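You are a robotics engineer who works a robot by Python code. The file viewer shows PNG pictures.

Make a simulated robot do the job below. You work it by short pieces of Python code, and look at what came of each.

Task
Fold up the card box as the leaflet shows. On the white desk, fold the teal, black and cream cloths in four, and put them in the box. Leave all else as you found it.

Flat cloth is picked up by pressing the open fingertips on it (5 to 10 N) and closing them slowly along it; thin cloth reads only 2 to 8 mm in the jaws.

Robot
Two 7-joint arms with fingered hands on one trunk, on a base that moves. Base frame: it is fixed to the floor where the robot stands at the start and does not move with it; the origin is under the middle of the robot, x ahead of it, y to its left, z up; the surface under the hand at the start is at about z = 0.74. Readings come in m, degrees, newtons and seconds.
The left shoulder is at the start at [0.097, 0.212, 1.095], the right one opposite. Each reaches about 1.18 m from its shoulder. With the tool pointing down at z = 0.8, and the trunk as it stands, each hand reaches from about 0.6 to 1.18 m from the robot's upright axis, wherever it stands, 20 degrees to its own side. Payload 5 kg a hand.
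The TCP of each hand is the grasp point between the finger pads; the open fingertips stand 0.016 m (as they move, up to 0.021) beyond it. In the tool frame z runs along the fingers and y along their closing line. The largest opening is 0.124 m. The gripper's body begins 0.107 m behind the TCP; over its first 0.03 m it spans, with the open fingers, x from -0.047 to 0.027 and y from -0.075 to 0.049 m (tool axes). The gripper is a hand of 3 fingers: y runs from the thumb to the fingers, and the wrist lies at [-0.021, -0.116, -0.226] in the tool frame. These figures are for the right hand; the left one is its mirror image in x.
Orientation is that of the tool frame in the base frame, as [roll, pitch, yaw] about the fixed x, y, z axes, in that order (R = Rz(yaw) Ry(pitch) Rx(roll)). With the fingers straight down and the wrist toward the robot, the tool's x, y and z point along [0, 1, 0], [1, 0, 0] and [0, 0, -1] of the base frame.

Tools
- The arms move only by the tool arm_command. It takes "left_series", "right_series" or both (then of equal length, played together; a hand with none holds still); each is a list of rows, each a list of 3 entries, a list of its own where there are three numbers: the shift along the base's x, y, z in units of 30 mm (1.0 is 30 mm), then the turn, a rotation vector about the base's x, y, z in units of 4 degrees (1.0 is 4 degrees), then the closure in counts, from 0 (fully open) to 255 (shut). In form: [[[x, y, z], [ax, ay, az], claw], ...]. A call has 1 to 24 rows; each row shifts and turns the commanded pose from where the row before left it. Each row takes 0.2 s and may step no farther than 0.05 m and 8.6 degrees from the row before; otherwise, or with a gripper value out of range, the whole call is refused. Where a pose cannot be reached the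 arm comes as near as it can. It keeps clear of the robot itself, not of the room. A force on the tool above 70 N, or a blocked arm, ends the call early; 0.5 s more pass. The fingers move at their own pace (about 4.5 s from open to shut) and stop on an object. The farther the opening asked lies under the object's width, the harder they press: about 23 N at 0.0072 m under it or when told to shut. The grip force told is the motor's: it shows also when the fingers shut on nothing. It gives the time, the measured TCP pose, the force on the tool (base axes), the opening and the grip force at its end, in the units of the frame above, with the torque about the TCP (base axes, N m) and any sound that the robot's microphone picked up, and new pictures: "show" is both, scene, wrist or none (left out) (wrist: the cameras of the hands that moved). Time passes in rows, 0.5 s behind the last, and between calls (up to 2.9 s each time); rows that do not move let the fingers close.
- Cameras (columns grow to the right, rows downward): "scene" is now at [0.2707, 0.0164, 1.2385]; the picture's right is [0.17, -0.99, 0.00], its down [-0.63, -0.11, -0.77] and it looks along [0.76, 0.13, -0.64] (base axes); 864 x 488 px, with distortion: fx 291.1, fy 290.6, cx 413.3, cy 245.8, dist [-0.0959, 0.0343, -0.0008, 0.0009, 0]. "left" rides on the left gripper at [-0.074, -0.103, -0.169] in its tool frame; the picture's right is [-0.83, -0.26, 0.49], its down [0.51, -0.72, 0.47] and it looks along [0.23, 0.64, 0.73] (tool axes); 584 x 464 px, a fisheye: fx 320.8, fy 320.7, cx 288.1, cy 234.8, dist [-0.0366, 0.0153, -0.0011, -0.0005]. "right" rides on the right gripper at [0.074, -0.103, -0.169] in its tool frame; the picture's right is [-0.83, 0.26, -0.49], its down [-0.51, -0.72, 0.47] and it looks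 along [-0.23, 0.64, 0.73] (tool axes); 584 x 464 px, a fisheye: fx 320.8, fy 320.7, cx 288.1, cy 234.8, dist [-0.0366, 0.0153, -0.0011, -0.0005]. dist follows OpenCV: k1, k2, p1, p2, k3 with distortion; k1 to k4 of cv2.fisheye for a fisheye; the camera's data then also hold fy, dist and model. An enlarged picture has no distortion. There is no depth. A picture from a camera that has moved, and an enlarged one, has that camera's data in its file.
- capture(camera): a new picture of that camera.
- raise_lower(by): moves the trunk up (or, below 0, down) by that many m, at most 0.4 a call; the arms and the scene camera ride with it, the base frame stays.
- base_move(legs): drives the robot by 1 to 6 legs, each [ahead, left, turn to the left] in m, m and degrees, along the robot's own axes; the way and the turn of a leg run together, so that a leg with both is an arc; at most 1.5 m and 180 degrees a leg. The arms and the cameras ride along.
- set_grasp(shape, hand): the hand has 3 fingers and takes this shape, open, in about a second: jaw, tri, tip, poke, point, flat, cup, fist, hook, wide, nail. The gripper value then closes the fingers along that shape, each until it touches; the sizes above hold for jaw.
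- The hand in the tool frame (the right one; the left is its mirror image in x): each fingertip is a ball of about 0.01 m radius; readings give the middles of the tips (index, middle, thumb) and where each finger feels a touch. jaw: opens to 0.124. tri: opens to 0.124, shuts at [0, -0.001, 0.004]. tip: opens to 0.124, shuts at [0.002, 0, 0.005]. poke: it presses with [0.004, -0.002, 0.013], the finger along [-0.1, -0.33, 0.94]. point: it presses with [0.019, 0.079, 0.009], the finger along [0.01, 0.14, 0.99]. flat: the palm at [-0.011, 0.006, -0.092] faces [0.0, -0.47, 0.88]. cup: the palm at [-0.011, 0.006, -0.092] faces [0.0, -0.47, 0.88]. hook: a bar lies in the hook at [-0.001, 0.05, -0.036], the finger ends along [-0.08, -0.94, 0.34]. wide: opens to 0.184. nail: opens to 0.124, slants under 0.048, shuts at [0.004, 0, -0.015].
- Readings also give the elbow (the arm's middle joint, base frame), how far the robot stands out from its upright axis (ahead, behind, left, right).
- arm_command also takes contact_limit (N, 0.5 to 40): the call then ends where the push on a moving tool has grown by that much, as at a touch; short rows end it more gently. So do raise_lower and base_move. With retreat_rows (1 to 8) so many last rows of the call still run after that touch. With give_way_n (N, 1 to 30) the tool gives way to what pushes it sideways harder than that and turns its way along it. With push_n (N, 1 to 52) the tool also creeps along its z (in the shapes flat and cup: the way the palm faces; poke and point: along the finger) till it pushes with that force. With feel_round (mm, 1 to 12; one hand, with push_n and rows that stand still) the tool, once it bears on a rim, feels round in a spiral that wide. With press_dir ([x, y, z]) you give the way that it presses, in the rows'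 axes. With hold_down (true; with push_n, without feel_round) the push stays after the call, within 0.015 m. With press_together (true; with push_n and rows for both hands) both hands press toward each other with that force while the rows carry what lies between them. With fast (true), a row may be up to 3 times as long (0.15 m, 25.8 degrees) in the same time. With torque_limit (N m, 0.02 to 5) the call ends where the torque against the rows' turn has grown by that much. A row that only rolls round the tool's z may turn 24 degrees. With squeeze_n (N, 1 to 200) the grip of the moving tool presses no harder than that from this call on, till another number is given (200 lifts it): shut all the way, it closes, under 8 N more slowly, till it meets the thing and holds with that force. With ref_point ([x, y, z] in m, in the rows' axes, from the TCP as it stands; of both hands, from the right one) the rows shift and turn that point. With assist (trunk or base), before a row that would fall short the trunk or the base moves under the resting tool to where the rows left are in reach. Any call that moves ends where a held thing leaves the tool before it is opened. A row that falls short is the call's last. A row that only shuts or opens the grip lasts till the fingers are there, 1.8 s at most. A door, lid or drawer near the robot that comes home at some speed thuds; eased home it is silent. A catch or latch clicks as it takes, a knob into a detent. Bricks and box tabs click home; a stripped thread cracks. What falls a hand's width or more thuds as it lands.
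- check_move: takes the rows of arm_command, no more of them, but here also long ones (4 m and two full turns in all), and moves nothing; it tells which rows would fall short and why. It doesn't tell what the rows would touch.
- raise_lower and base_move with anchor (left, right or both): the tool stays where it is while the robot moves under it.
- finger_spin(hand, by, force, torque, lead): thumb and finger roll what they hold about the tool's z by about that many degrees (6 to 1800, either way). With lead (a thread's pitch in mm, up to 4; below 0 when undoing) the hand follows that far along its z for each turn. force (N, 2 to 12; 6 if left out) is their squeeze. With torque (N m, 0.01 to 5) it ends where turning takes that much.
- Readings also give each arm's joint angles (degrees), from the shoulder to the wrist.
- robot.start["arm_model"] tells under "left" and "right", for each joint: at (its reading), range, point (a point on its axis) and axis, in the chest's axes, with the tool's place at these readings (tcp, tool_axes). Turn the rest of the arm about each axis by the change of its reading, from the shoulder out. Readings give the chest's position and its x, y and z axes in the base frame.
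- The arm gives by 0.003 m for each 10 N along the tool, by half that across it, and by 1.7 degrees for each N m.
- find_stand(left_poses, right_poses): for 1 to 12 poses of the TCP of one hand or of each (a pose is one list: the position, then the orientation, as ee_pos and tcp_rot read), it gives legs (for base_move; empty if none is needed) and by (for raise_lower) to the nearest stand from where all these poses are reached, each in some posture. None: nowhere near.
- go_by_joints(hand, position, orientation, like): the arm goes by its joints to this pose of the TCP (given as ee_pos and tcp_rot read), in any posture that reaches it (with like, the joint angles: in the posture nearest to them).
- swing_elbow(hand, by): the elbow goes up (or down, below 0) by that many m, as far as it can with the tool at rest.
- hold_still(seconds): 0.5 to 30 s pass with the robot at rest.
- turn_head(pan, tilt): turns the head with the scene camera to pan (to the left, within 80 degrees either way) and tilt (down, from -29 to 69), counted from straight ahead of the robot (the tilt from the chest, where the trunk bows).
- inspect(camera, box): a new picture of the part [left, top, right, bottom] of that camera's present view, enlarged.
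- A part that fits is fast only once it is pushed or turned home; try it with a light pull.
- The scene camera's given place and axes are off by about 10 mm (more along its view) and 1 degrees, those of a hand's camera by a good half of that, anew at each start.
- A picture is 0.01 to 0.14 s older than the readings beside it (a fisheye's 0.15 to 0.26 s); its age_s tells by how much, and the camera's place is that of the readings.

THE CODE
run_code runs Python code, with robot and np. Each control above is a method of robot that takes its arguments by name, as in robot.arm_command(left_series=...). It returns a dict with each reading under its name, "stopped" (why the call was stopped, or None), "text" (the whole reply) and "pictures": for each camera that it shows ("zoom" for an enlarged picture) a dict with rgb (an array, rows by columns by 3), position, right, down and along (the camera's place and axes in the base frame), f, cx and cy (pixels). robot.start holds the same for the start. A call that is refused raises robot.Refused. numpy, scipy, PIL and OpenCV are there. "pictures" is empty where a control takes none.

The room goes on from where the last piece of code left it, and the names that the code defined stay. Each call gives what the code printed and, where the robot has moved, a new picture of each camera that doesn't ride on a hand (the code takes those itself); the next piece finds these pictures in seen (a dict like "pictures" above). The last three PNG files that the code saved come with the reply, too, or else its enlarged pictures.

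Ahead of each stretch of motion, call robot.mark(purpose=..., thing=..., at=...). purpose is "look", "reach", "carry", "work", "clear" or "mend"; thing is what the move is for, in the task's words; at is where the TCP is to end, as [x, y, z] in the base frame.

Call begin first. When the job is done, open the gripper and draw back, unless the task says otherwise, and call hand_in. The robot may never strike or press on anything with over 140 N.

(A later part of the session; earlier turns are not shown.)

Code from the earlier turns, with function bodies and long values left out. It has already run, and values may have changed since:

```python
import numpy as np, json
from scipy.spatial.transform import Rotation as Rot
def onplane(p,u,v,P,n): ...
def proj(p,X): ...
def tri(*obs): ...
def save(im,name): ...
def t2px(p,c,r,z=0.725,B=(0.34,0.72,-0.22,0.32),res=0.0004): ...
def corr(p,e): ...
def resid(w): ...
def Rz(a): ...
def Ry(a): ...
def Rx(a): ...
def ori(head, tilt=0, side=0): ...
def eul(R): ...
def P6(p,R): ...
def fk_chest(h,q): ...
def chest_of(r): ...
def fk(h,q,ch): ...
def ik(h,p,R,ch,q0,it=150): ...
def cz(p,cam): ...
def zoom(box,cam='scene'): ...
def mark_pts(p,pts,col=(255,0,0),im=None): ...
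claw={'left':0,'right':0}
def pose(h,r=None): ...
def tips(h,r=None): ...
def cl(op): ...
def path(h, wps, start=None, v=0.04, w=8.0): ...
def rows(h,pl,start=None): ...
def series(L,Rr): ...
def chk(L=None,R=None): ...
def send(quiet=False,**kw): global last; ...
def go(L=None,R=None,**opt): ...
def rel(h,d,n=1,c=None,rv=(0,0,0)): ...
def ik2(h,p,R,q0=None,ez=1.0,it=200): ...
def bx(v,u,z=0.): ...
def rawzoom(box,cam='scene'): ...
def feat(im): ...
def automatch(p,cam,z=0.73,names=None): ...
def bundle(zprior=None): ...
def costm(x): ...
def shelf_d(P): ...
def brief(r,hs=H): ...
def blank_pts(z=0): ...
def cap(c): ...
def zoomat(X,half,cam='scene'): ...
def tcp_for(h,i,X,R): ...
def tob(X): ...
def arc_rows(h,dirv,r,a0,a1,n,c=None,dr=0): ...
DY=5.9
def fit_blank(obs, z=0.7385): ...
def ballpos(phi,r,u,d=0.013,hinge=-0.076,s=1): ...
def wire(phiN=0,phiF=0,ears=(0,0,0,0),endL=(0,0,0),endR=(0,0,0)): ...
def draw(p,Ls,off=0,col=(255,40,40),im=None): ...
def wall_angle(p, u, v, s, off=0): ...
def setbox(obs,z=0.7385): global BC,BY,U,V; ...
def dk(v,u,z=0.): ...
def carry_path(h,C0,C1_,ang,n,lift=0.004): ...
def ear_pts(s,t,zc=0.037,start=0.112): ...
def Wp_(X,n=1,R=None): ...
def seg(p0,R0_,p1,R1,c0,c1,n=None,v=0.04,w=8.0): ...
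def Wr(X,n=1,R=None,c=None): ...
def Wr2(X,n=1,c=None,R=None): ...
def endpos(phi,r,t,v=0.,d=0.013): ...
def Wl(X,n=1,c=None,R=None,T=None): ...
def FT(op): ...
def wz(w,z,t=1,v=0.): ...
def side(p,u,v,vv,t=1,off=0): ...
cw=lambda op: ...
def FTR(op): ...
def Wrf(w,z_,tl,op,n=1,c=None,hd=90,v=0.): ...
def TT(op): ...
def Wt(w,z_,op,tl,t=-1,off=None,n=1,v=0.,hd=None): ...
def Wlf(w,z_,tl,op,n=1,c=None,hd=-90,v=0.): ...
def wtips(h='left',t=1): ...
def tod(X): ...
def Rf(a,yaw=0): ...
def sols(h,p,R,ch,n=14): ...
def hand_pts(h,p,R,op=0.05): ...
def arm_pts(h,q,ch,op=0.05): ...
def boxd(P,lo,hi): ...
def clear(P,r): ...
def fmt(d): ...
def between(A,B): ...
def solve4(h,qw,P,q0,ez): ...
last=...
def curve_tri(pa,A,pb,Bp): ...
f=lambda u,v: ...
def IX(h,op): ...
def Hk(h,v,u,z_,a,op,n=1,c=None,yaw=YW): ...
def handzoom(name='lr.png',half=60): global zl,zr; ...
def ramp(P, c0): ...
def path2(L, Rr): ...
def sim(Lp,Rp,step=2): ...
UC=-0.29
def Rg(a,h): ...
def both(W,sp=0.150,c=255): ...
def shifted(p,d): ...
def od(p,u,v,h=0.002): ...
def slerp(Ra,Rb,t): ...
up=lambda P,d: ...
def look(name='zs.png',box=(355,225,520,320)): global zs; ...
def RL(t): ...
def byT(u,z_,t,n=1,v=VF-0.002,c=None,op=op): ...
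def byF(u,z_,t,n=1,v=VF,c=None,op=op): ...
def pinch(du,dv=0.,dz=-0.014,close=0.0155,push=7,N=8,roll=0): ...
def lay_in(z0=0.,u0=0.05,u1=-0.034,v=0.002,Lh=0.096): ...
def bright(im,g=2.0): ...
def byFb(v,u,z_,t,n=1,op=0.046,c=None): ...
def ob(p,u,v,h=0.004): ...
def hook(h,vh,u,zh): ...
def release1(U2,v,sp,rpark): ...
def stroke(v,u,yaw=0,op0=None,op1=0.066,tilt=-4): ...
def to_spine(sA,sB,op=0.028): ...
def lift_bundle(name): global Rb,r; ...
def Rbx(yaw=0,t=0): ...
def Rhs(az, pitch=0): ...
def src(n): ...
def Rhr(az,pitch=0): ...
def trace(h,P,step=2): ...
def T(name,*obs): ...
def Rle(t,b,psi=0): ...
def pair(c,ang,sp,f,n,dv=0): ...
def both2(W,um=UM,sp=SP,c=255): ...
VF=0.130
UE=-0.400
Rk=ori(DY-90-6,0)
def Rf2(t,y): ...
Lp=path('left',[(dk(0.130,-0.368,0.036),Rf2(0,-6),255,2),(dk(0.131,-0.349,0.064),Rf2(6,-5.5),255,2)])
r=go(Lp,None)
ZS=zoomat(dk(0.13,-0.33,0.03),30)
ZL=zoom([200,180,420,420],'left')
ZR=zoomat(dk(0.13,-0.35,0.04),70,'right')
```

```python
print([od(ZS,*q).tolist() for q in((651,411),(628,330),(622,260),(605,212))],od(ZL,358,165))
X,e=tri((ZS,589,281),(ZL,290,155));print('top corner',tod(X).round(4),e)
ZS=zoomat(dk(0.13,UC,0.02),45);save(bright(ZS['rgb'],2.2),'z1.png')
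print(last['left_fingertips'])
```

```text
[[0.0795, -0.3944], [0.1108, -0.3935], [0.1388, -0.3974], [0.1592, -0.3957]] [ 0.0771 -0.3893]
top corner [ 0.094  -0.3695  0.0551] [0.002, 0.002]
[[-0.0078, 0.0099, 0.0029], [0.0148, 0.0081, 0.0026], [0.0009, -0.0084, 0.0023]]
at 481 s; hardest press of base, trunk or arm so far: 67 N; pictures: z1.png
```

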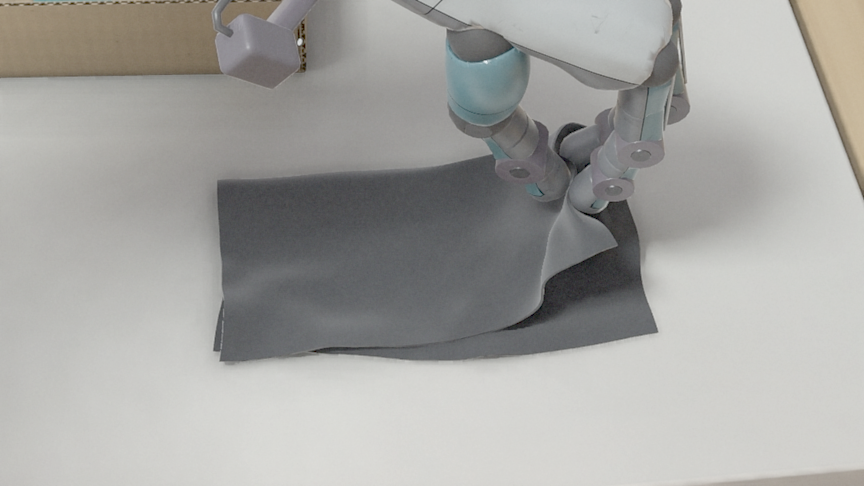

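```python
robot.mark(purpose='mend',thing='black cloth',at=list(dk(0.128,-0.373,0.017)))
Lp=path('left',[(dk(0.128,-0.364,0.040),Rf2(0,-6),255,2),(dk(0.126,-0.359,0.019),Rf2(0,-6),255,2)])
r=go(Lp,None)
p,R=pose('left');d=-R[:,1]*[1,1,0];d/=np.linalg.norm(d)
N=6;c1=cl(0.028);rw=rel('left',[0,0,0],3,255)
for k in range(1,N+1): rw+=rel('left',-d*0.0145/N,1,int(255+(c1-255)*k/N))
rw+=rel('left',[0,0,0],1,c1)
r=send(left_series=rw,push_n=3)
print([tod(t).round(4) for t in tips('left')])
ZS=zoomat(dk(0.13,-0.36,0.01),22);ZL=zoom([200,180,420,420],'left')
save(bright(ZS['rgb'],2.2),'z1.png');save(bright(ZL['rgb'],1.8),'z2.png')
```

```text
t 481.8 stopped: None
left [0.4659, -0.0311, 0.7552] [179.7, 0.0, 0.0] F [0.1, 0.1, 0.3] op 0.0027 g 15.2 elb [0.3369, 0.4101, 1.243] q [118.9, 18.4, -127.5, 90.8, -53.8, 20.7, 132.4]
t 484.1 stopped: None
left [0.4655, -0.0462, 0.7527] [179.7, 0.0, 0.1] F [0.3, -0.6, 3.3] op 0.0292 g 0.1 elb [0.341, 0.3949, 1.2429] q [118.8, 16.6, -127.8, 89.8, -53.6, 20.2, 133.3]
[array([ 0.1131, -0.3976,  0.0111]), array([ 0.1373, -0.3997,  0.0112]), array([ 0.126 , -0.3485,  0.0118])]
at 484 s; hardest press of base, trunk or arm so far: 67 N; pictures: scene, z1.png, z2.png
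```

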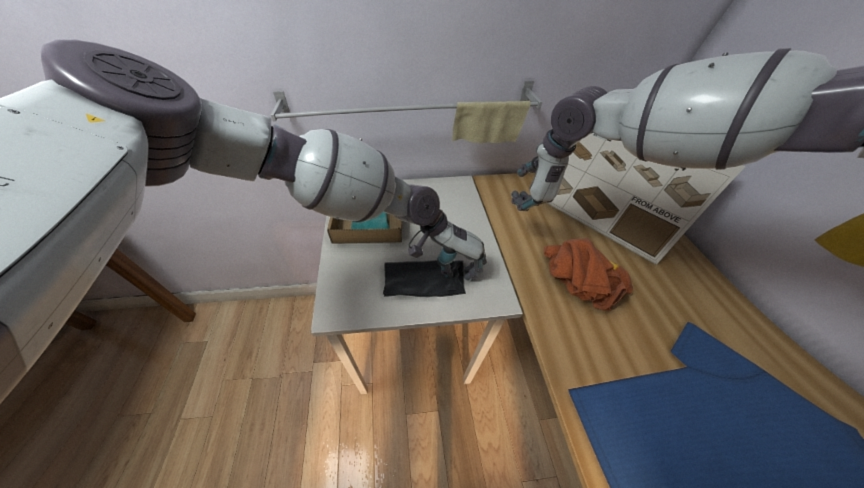

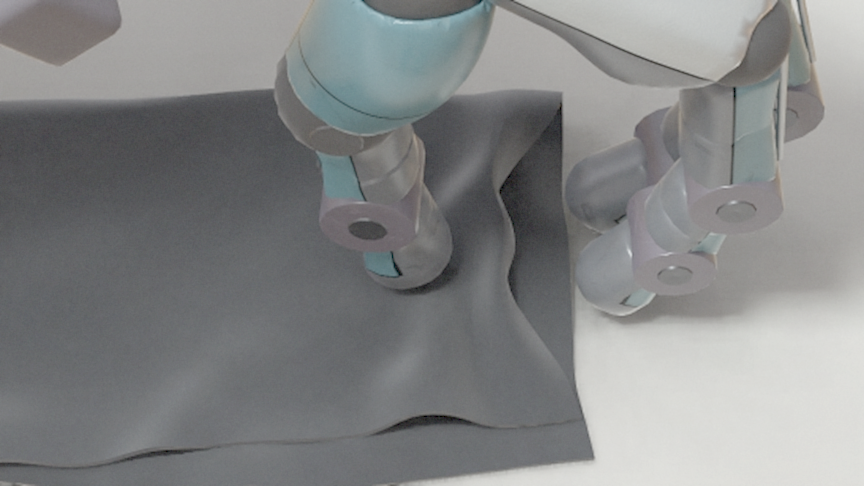

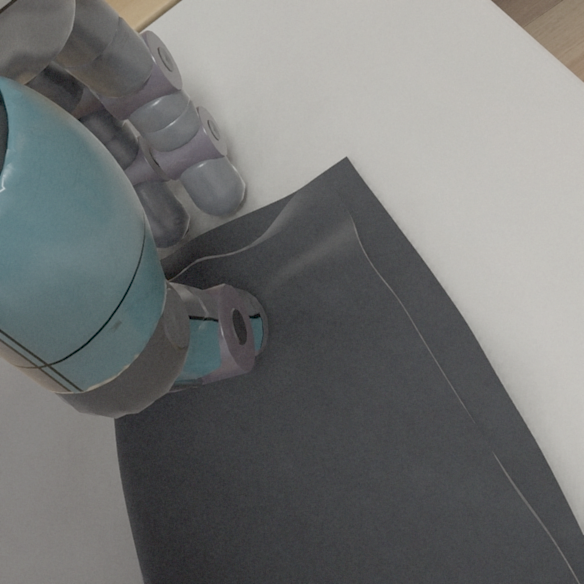

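```python
def closepinch(close,push=8,N=8,roll=1.5,h='left',pre=3):
    p,R=pose(h);d=-R[:,1]*[1,1,0];d/=np.linalg.norm(d)
    c0=claw[h];rw=rel(h,[0,0,0],pre,c0,-R[:,0]*roll)
    for k in range(1,N+1): rw+=rel(h,d*close/N,1,int(c0+(255-c0)*k/N))
    rw+=rel(h,[0,0,0],2,255)
    return send(**{h+'_series':rw},push_n=push,squeeze_n=15)
p,R=pose('left');Rt=Rot.from_rotvec(-R[:,0]*np.radians(1.5)).as_matrix();print('finger dz',(Rt@(R[:,1]*0.025))[2]-(R[:,1]*0.025)[2])
r=closepinch(0.0155)
print(tod(pose('left')[0]),r['left_fingertips'])
ZS=zoomat(dk(0.13,-0.36,0.01),22);ZL=zoom([200,180,420,420],'left')
save(bright(ZS['rgb'],2.2),'z1.png');save(bright(ZL['rgb'],1.8),'z2.png')
```

```text
finger dz 0.0006543698811677181
t 487.2 stopped: None
left [0.4658, -0.0309, 0.7501] [177.9, -0.1, 0.2] F [0.0, -1.6, 9.1] op 0.0088 g 15.0 elb [0.3341, 0.4191, 1.2291] q [117.1, 19.6, -126.1, 90.5, -53.3, 20.3, 130.2]
   left_mean force : [-0.35, -1.51, 8.29]
   left_touch : [[-0.0145, 0.0121, 0.0153], None, None]
   right_mean force : [-0.34, -0.15, -0.03]
[ 0.1256 -0.3587  0.0136] [[-0.008, 0.0123, 0.0046], [0.0164, 0.0104, 0.0022], [-0.0008, -0.0074, 0.0013]]
at 487 s; hardest press of base, trunk or arm so far: 67 N; pictures: scene, z1.png, z2.png
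```

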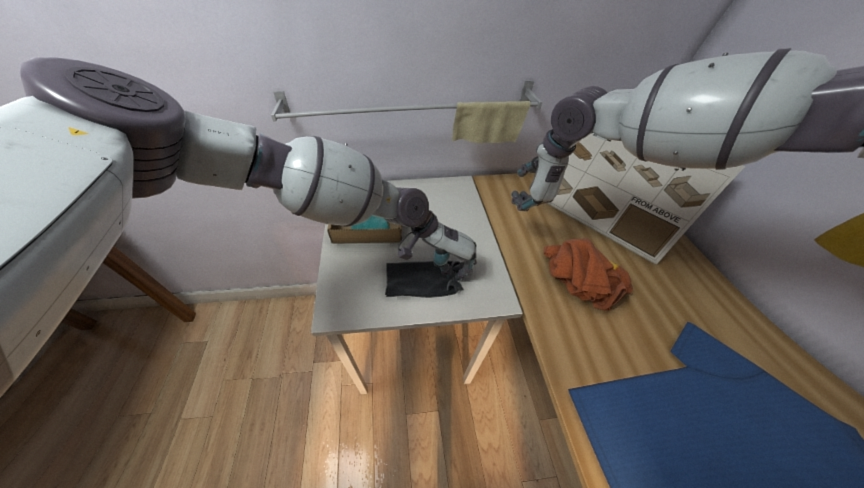

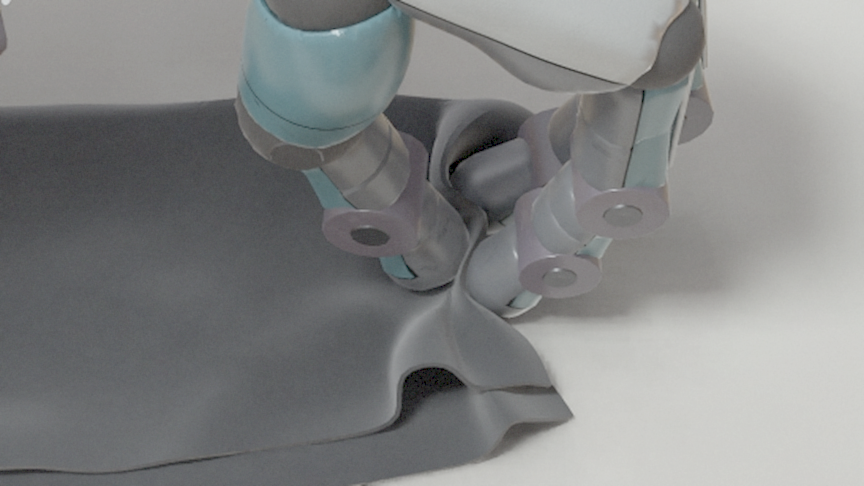

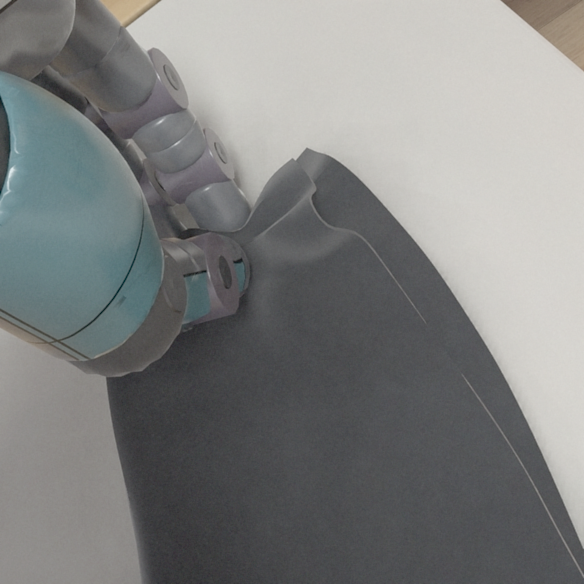

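```python
Lp=path('left',[(dk(0.126,-0.357,0.036),Rf2(1,-6),255,2),(dk(0.128,-0.338,0.064),Rf2(6,-5.5),255,2)])
robot.mark(purpose='work',thing='black cloth',at=list(dk(0.134,-0.21,0.033)))
r=go(Lp,None)
ZS=zoomat(dk(0.13,UC,0.02),45);ZL=zoom([200,180,420,420],'left')
save(bright(ZS['rgb'],2.2),'z1.png');save(bright(ZL['rgb'],1.8),'z2.png')
```

```text
t 488.5 stopped: None
left [0.4652, -0.0087, 0.7966] [174.4, 0.3, 0.2] F [0.3, -0.2, 0.2] op 0.0086 g 14.6 elb [0.3181, 0.4659, 1.242] q [118.5, 25.7, -122.4, 94.8, -51.2, 22.6, 126.9]
at 489 s; hardest press of base, trunk or arm so far: 67 N; pictures: scene, z1.png, z2.png
```

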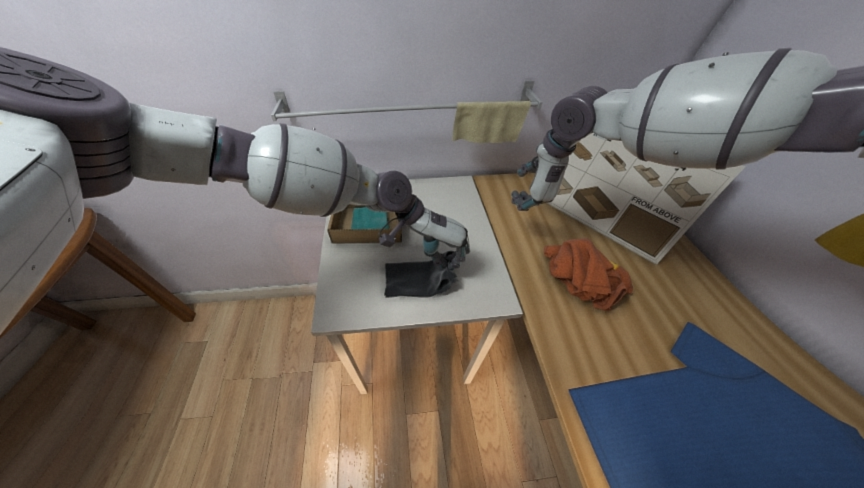

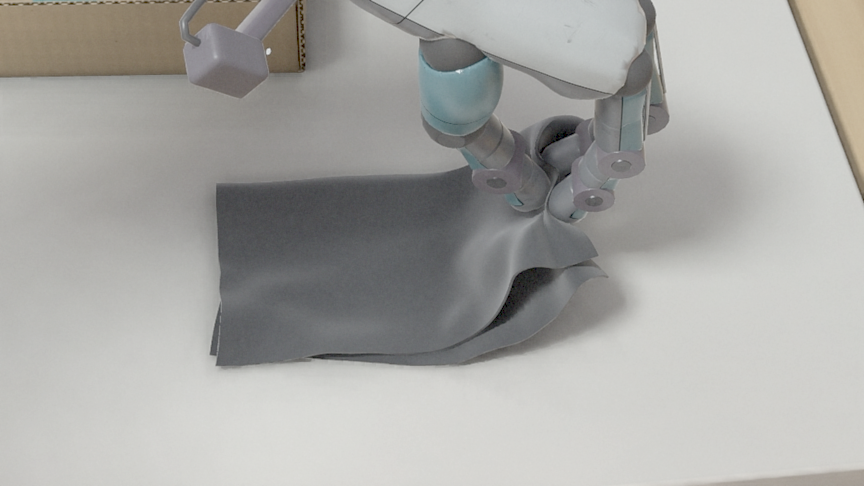

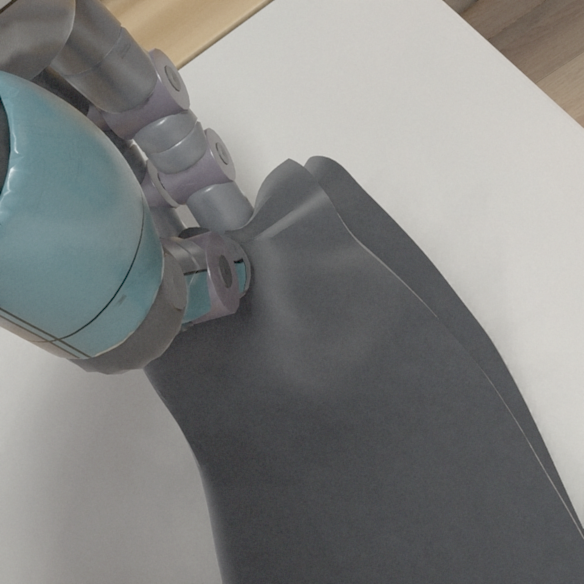

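```python
print(od(ZS,217,184,.008),od(ZS,216,365,.004),od(ZS,210,355))
arc=[(.130,-.308,.085,14,-5),(.132,-.274,.082,23,-4),(.133,-.244,.066,32,-3),(.133,-.225,.047,38,-2),(.133,-.217,.033,42,-2)]
Lp=path('left',[(dk(v,u,z_),Rf2(t,y),255,2) for v,u,z_,t,y in arc])
r=go(Lp,None)
ZS=zoomat(dk(0.13,-0.235,0.02),28);ZL=zoom([180,160,440,440],'left');Rc=cap('right')
save(bright(ZS['rgb'],2.2),'z1.png');save(bright(ZL['rgb'],1.8),'z2.png');save(bright(Rc['rgb'],1.8),'z3.png')
```

```text
[ 0.1851 -0.1852] [ 0.0804 -0.1808] [ 0.0873 -0.1781]
t 491.2 stopped: None
left [0.4592, 0.111, 0.7689] [138.0, -0.2, 4.0] F [-0.6, -0.2, 0.4] op 0.0086 g 14.5 elb [0.144, 0.61, 1.02] q [75.4, 46.8, -78.3, 88.7, -23.0, 41.4, 73.4]
at 491 s; hardest press of base, trunk or arm so far: 67 N; pictures: scene, z1.png, z2.png, z3.png
```

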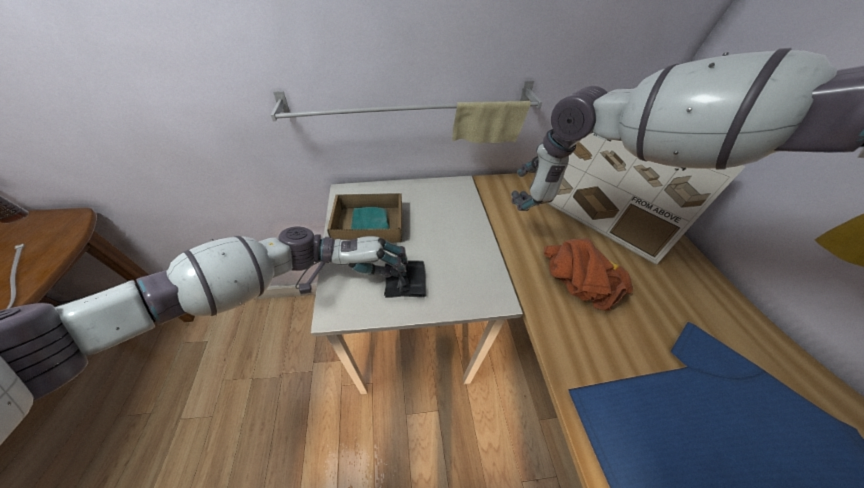

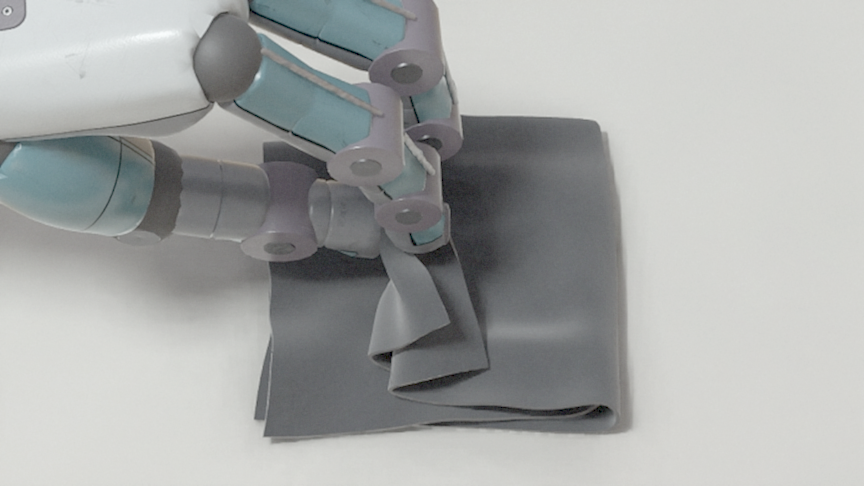

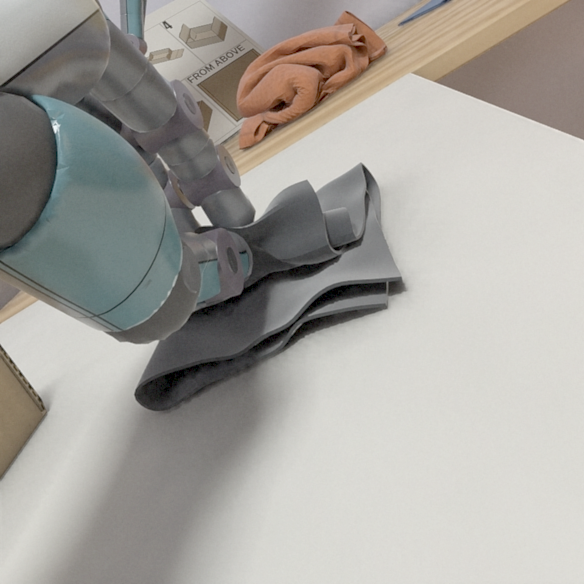

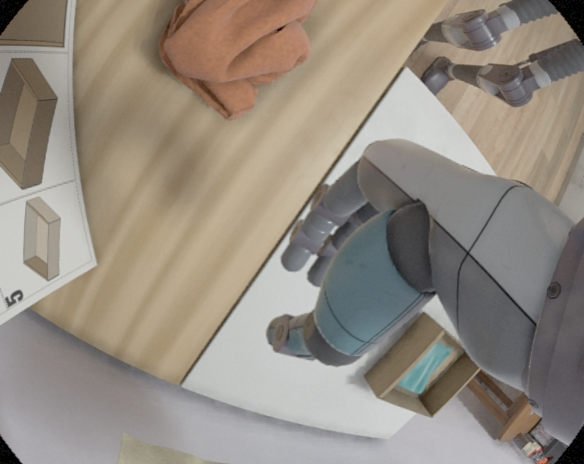

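```python
VF=0.133
def bT(v,u,z_,t,op,n=1,y=-2): R=Rf2(t,y);return (dk(v,u,z_)-R@TT(op),R,cl(op),n)
def bF(v,u,z_,t,op,n=1,y=-2): R=Rf2(t,y);return (dk(v,u,z_)-R@FT(op),R,cl(op),n)
print([tod(t).round(4) for t in tips('left')])
Lp=ramp(path('left',[bT(0.133,-0.203,0.023,36,0.02,3),bT(0.133,-0.194,0.025,26,0.03,3)]),255)
robot.mark(purpose='work',thing='black cloth',at=list(Lp[-1][0]))
r=go(Lp,None)
print([tod(t).round(4) for t in tips('left')])
ZS=zoomat(dk(0.13,-0.235,0.02),28);ZL=zoom([180,160,440,440],'left')
save(bright(ZS['rgb'],2.2),'z1.png');save(bright(ZL['rgb'],1.8),'z2.png')
```

```text
[array([ 0.1247, -0.2281,  0.0372]), array([ 0.1482, -0.2262,  0.0364]), array([ 0.1324, -0.2135,  0.0278])]
t 492.9 stopped: None
left [0.4578, 0.1105, 0.7752] [154.1, 0.0, 4.2] F [0.0, 0.1, 0.9] op 0.0281 g 0.0 elb [0.188, 0.6159, 1.097] q [91.7, 47.8, -94.9, 95.7, -38.0, 31.1, 93.9]
[array([ 0.1222, -0.241 ,  0.0444]), array([ 0.1467, -0.2422,  0.045 ]), array([ 0.1327, -0.1967,  0.0236])]
at 493 s; hardest press of base, trunk or arm so far: 67 N; pictures: scene, z1.png, z2.png
```

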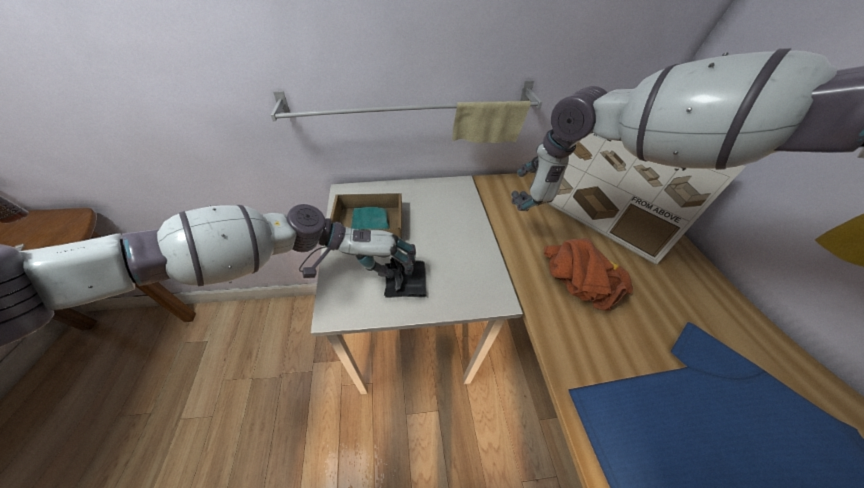

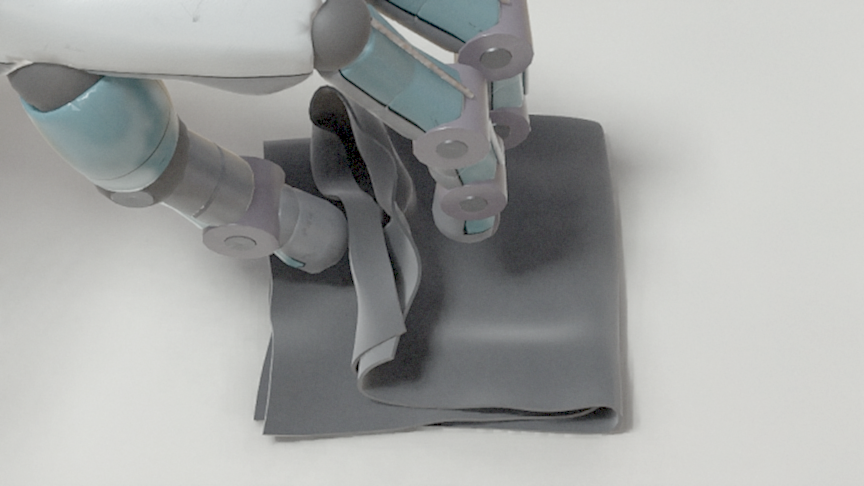

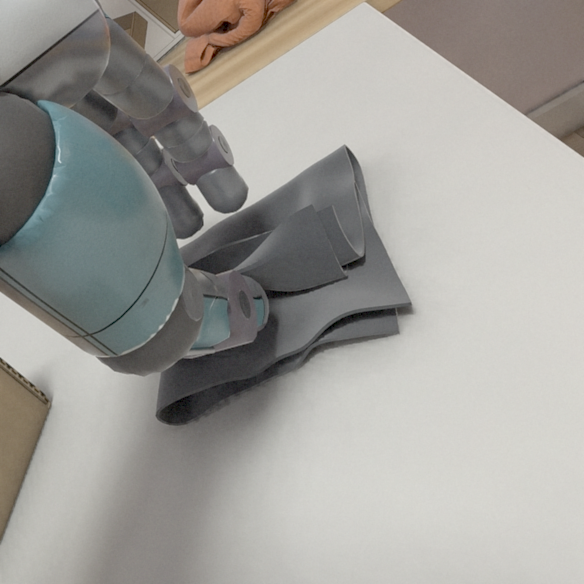

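```python
Lp=path('left',[bF(0.135,-0.246,0.029,8,0.03,3),bF(0.135,-0.215,0.029,4,0.03,3),bF(0.135,-0.190,0.027,2,0.03,3),bF(0.135,-0.172,0.028,2,0.03,2),bF(0.135,-0.17,0.065,2,0.03,2)])
sim(Lp,None)
r=go(Lp,None)
ZS=zoomat(dk(0.13,-0.235,0.02),28);ZL=zoom([180,100,440,380],'left')
save(bright(ZS['rgb'],2.2),'z1.png');save(bright(ZL['rgb'],1.8),'z2.png')
```

```text
{'l_desk': 0.013, 'l_box': 0.103} between 0.286 margin 26 {'left': [117.0, 47.0, -118.0, 103.0, -61.0, 32.0, 126.0], 'right': [128.0, 50.0, -117.0, 94.0, 96.0, -56.0, -145.0]}
t 496.2 stopped: None
left [0.4501, 0.1823, 0.8054] [177.7, -0.1, 3.8] F [0.1, 0.5, -0.1] op 0.0286 g 0.1 elb [0.227, 0.6108, 1.2471] q [119.8, 46.3, -122.3, 103.0, -57.3, 30.1, 123.1]
at 496 s; hardest press of base, trunk or arm so far: 67 N; pictures: scene, z1.png, z2.png
```

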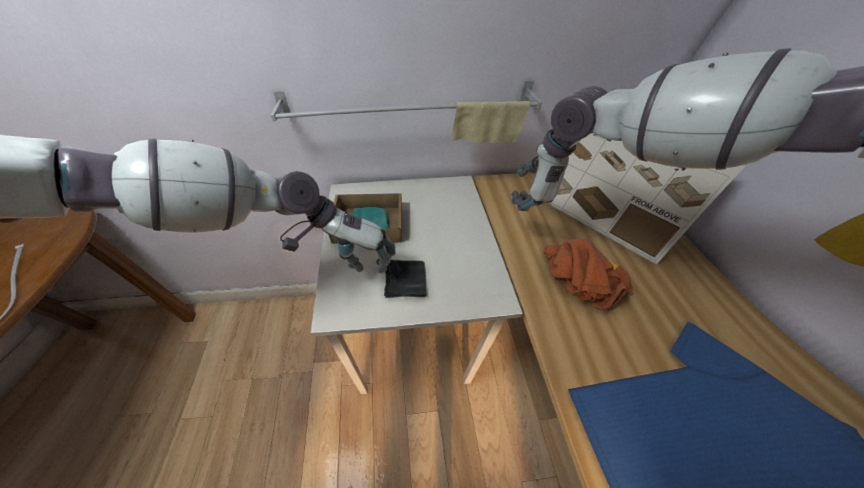

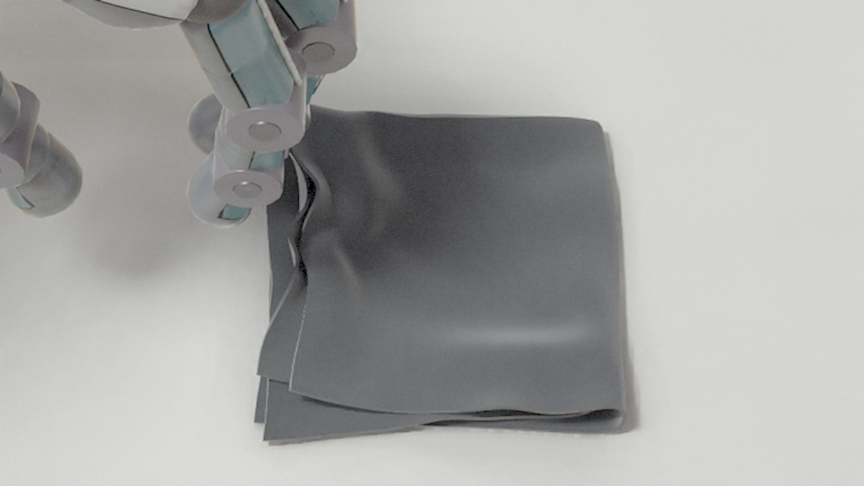

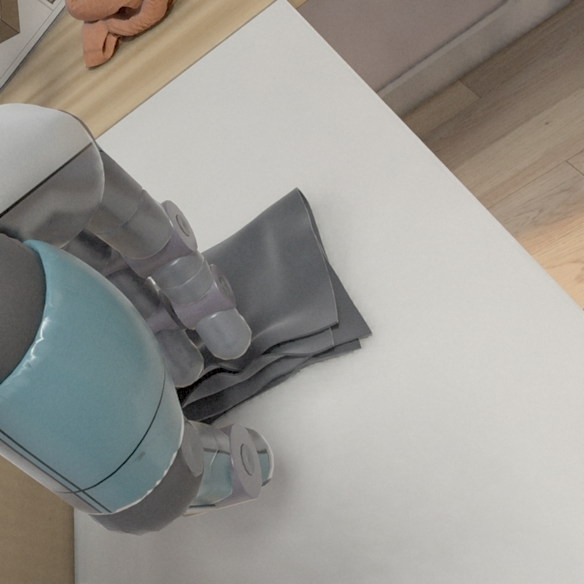

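```python
for nm,q,h in (('far R',(600,121),.016),('far mid',(450,115),.014),('far L',(312,106),.016),('near R',(622,420),.006),('c1',(254,422),.002),('c2',(263,440),.004),('c3',(257,374),.008),('c4',(289,390),.01)): print(nm,od(ZS,*q,h))
Rq=ori(DY+180-2,-2)
Lp=path('left',[(dk(0.155,-0.185,0.085),slerp(pose('left')[1],Rq,0.5),cl(0.034),6),(dk(0.176,-0.234,0.05),Rq,cl(0.034),6)])
sim(Lp,None);chk(Lp)
robot.mark(purpose='reach',thing='black cloth',at=list(Lp[-1][0]))
r=go(Lp,None)
print([tod(t).round(4) for t in tips('left')])
ZS=zoomat(dk(0.14,-0.235,0.02),28);ZL=zoom([160,140,440,420],'left')
save(bright(ZS['rgb'],2.2),'z1.png');save(bright(ZL['rgb'],1.8),'z2.png')
```

```text
far R [ 0.177  -0.2908]
far mid [ 0.1855 -0.2433]
far L [ 0.1918 -0.1994]
near R [ 0.0737 -0.2853]
c1 [ 0.0858 -0.1766]
c2 [ 0.0783 -0.1791]
c3 [ 0.0986 -0.1783]
c4 [ 0.0909 -0.1877]
{'l_desk': 0.034, 'l_box': 0.034} between 0.228 margin 26 {'left': [110.0, 17.0, -108.0, 69.0, -60.0, 89.0, 51.0], 'right': [128.0, 50.0, -117.0, 94.0, 96.0, -56.0, -145.0]}
12 rows: every row is in reach
left fingertips at the last pose, as now bent (base frame): [[0.478, 0.106, 0.781], [0.479, 0.082, 0.781], [0.529, 0.1, 0.784]]
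t 499.1 stopped: None
left [0.5028, 0.098, 0.7879] [-177.8, 0.1, -86.1] F [0.4, 0.0, -0.1] op 0.0325 g 0.1 elb [0.3399, 0.387, 1.194] q [111.8, 16.2, -112.4, 69.3, -57.2, 87.3, 50.3]
[array([ 0.1492, -0.2247,  0.0456]), array([ 0.1478, -0.2484,  0.0455]), array([ 0.2027, -0.236 ,  0.0484])]
at 499 s; hardest press of base, trunk or arm so far: 67 N; pictures: scene, z1.png, z2.png
```

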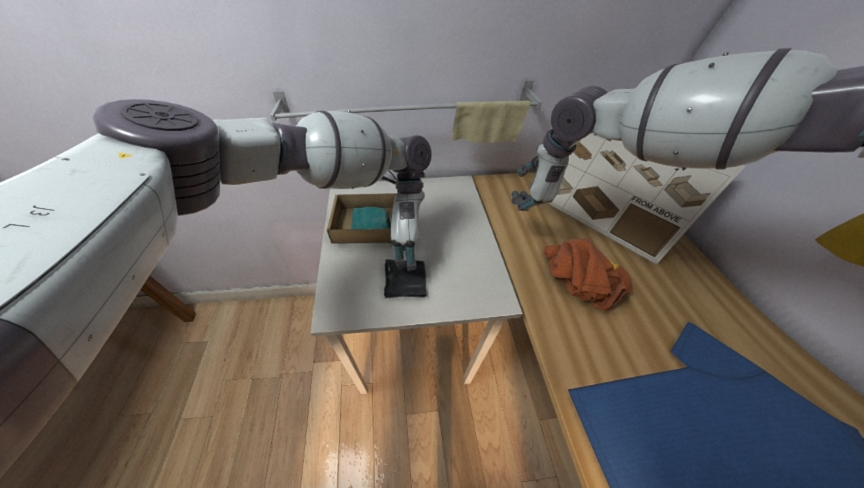

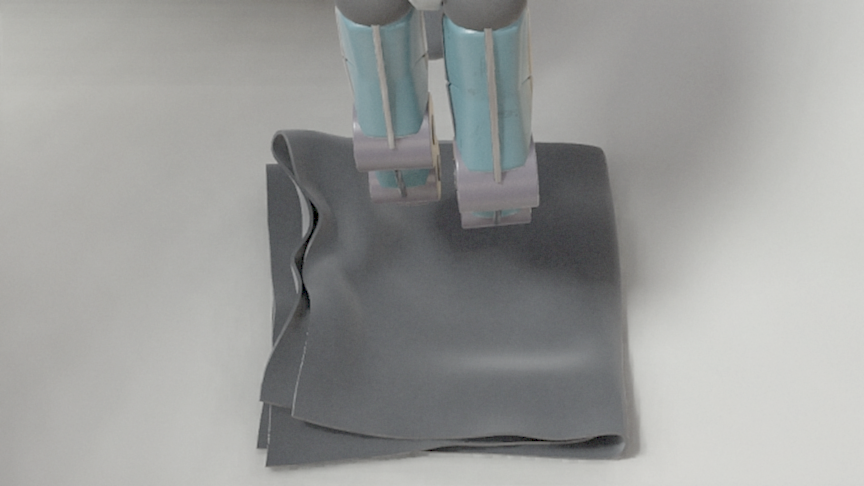

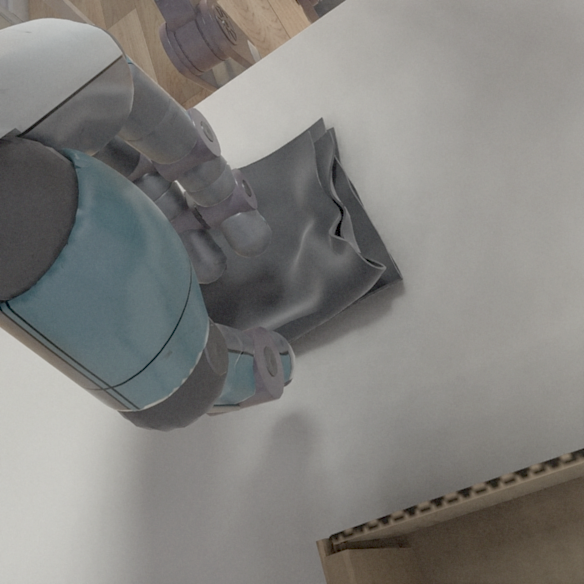

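```python
Rq=ori(DY+180-4,3.5)
Lp=path('left',[(dk(0.1765,-0.235,0.035),Rq,None,2),(dk(0.1765,-0.235,0.021),Rq,None,2)])
robot.mark(purpose='reach',thing='black cloth',at=list(dk(0.16,-0.235,0.015)))
r=go(Lp,None)
print([tod(t).round(4) for t in tips('left')])
r=closepinch(-0.017,push=8,roll=0,pre=4)
print(tod(pose('left')[0]),r['left_fingertips'])
ZS=zoomat(dk(0.14,-0.235,0.02),28);ZL=zoom([180,160,420,400],'left')
save(bright(ZS['rgb'],2.2),'z1.png');save(bright(ZL['rgb'],1.8),'z2.png')
```

```text
t 500.2 stopped: None
left [0.5039, 0.0976, 0.7565] [176.5, 0.2, -87.9] F [0.0, 0.2, 0.4] op 0.0325 g 0.1 elb [0.341, 0.356, 1.161] q [107.9, 12.4, -112.4, 60.1, -55.4, 92.9, 44.4]
[array([ 0.1501, -0.2243,  0.0169]), array([ 0.148 , -0.248 ,  0.0168]), array([ 0.2033, -0.2374,  0.0144])]
t 503.5 stopped: None
left [0.4873, 0.0965, 0.7521] [176.6, 0.1, -87.9] F [1.0, -0.6, 8.0] op 0.0084 g 14.8 elb [0.3388, 0.366, 1.16] q [107.7, 13.6, -112.5, 63.5, -55.8, 91.3, 46.1]
   left_mean force : [1.51, -0.15, 8.08]
   right_mean force : [-0.48, -0.32, 0.0]
[ 0.1601 -0.2342  0.0156] [[-0.0086, 0.0093, 0.0031], [0.0148, 0.0108, 0.0032], [-0.0007, -0.0088, 0.0026]]
at 504 s; hardest press of base, trunk or arm so far: 67 N; pictures: scene, z1.png, z2.png
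```

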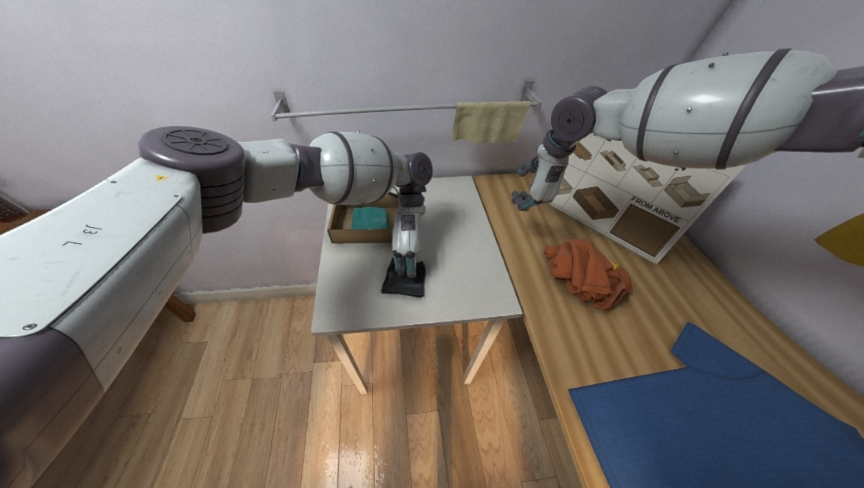

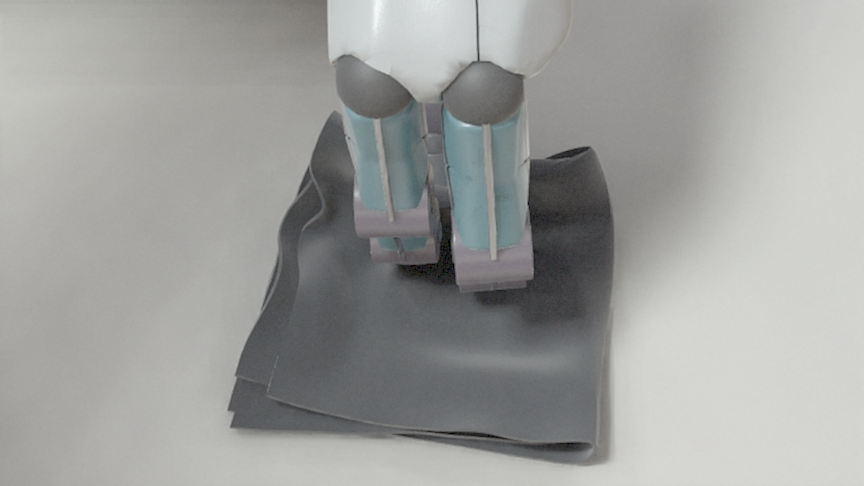

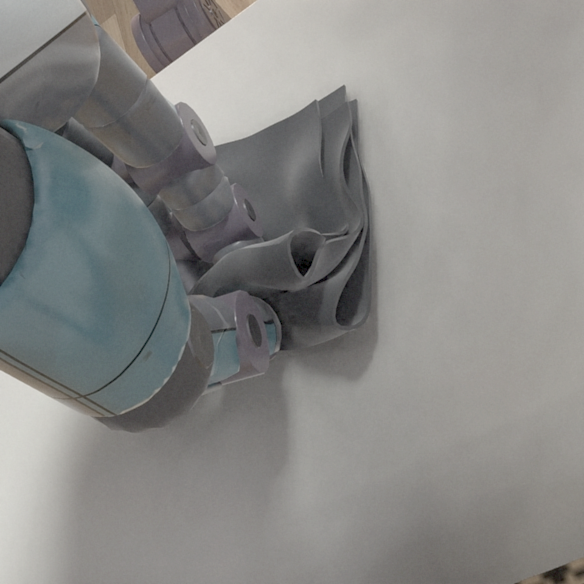

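```python
robot.mark(purpose='carry',thing='black cloth',at=list(dk(0.155,-0.234,0.045)))
Lp=path('left',[(dk(0.156,-0.234,0.043),Rq,255,3)])
r=go(Lp,None)
ZS=zoomat(dk(0.14,-0.235,0.02),28);ZL=zoom([180,160,420,400],'left');Rc=cap('right')
save(bright(ZS['rgb'],2.2),'z1.png');save(bright(ZL['rgb'],1.8),'z2.png')
```

```text
t 504.7 stopped: None
left [0.4822, 0.097, 0.7748] [176.6, 0.2, -88.4] F [0.0, 0.4, 0.1] op 0.0082 g 15.1 elb [0.3391, 0.3771, 1.1751] q [109.5, 14.9, -111.9, 66.9, -55.4, 91.8, 47.7]
at 505 s; hardest press of base, trunk or arm so far: 67 N; pictures: scene, z1.png, z2.png
```

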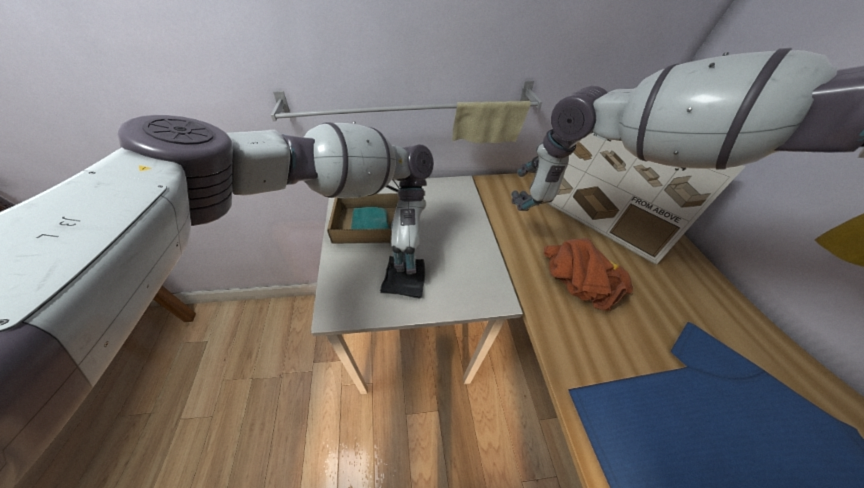

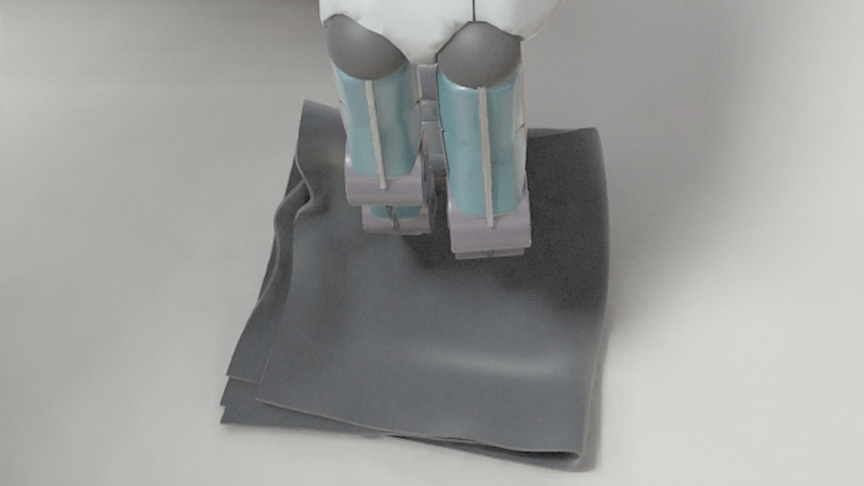

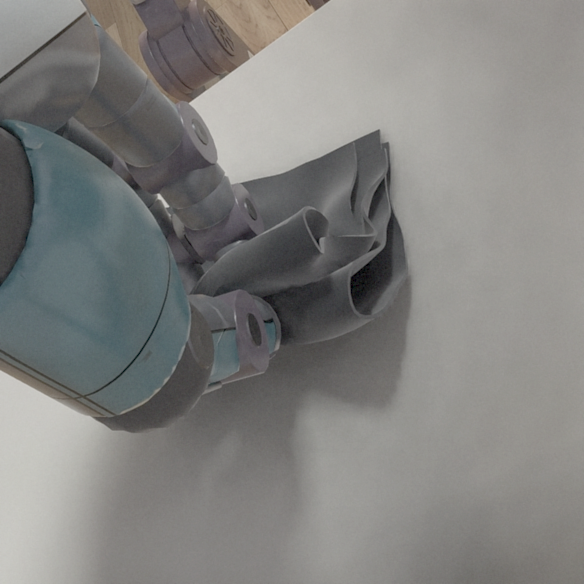

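```python
Lp=path('left',[(dk(0.146,-0.233,0.075),Rq,255,2),(dk(0.128,-0.232,0.105),Rq,255,2),(dk(0.125,-0.228,0.135),ori(DY+190,1),255,2)])
robot.mark(purpose='carry',thing='black cloth',at=list(bx(0,0.03,0.04)))
r=go(Lp,None)
ZS=zoomat(dk(0.12,-0.23,0.07),34);ZL=zoom([180,160,420,400],'left');Rc=cap('right')
save(bright(ZS['rgb'],2.2),'z1.png');save(bright(ZL['rgb'],1.8),'z2.png');save(bright(Rc['rgb'],1.8),'z3.png')
```

```text
t 506.4 stopped: None
left [0.452, 0.0987, 0.8724] [178.8, 0.0, -74.3] F [0.2, -0.1, 0.1] op 0.0082 g 14.9 elb [0.3249, 0.448, 1.2372] q [117.0, 23.9, -109.4, 82.9, -50.4, 84.4, 66.1]
at 506 s; hardest press of base, trunk or arm so far: 67 N; pictures: scene, z1.png, z2.png, z3.png
```

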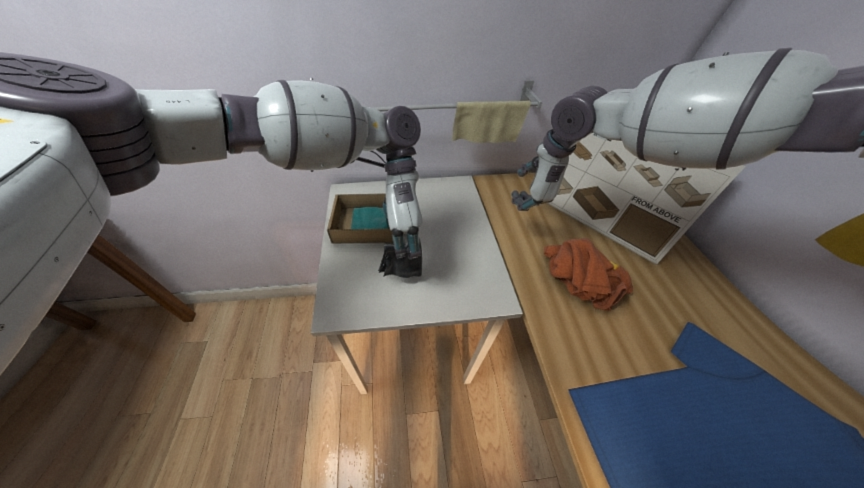

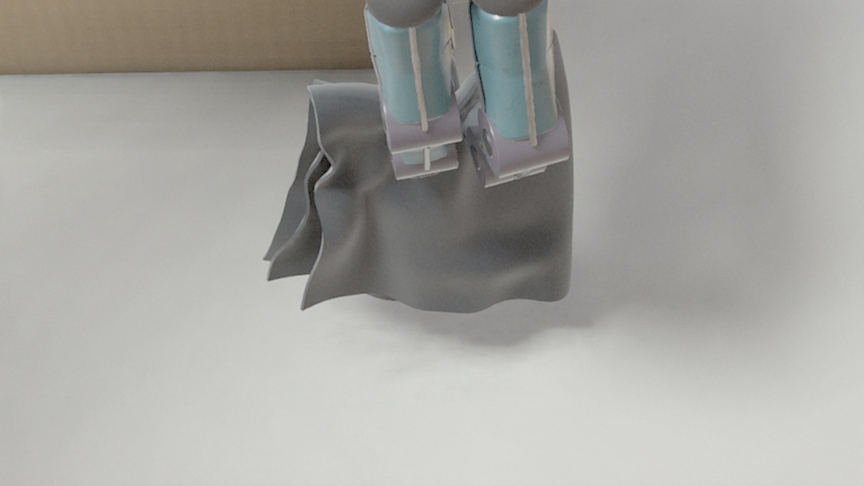

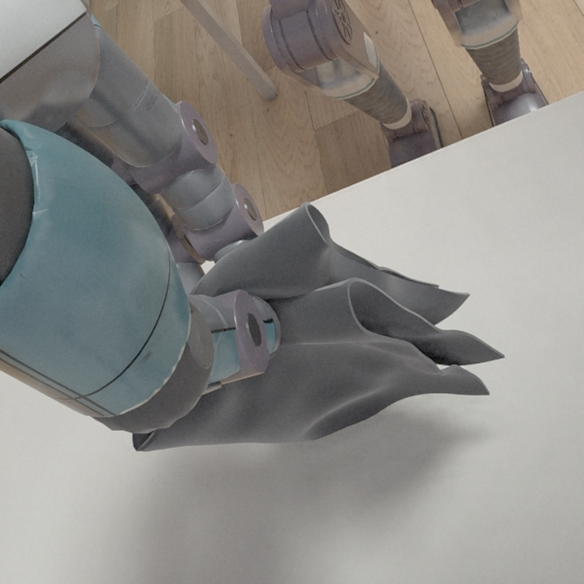

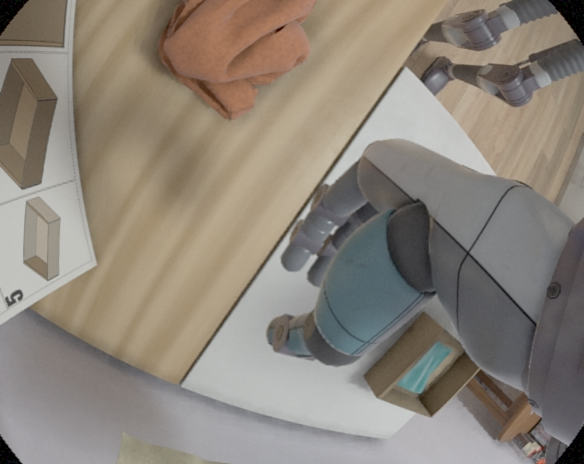

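```python
pl,Rl=pose('left')
def TL(nm,*obs):
    X,e=tri(*obs);print(nm,(Rl.T@(X-pl)).round(3),e);return X
TL('L4',(ZS,302,309),(ZL,469,293));TL('L3',(ZS,268,280),(ZL,469,293));TL('L2',(ZS,263,260),(ZL,503,357));TL('L2b',(ZS,268,280),(ZL,503,357));TL('L1',(ZS,263,260),(ZL,489,394))
TL('top',(ZS,310,88),(ZL,312,206));TL('apex',(ZS,556,35),(ZL,135,445));TL('spine bottom',(ZS,568,297),(ZL,310,440));TL('spine bottom',(ZS,568,297),(ZL,135,445))
print('ray spine bottom at y=0',Rl.T@(onplane(ZS,568,297,pl,Rl[:,1])-pl),Rl.T@(onplane(ZS,568,297,pl+Rl[:,1]*0.015,Rl[:,1])-pl),Rl.T@(onplane(ZS,470,312,pl+Rl[:,1]*0.015,Rl[:,1])-pl))
S=cap('scene');ZB=zoomat(bx(0,0,0.02),30);save(ZB['rgb'],'z1.png')
```

```text
L4 [-0.057  0.005  0.083] [0.0074, 0.0074]
L3 [-0.062 -0.001  0.07 ] [0.0029, 0.0029]
L2 [-0.061 -0.023  0.086] [0.0026, 0.0026]
L2b [-0.06  -0.02   0.095] [0.0026, 0.0026]
L1 [-0.055 -0.03   0.095] [0.0031, 0.0031]
top [-0.04   0.    -0.025] [0.0031, 0.0031]
apex [ 0.05  -0.026  0.004] [0.0023, 0.0023]
spine bottom [ 0.045 -0.005  0.13 ] [0.0076, 0.0076]
spine bottom [0.066 0.012 0.075] [0.0274, 0.0274]
ray spine bottom at y=0 [ 0.0499 -0.      0.1185] [0.0451 0.015  0.0966] [0.0088 0.015  0.0922]
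at 508 s; hardest press of base, trunk or arm so far: 67 N; pictures: z1.png
```

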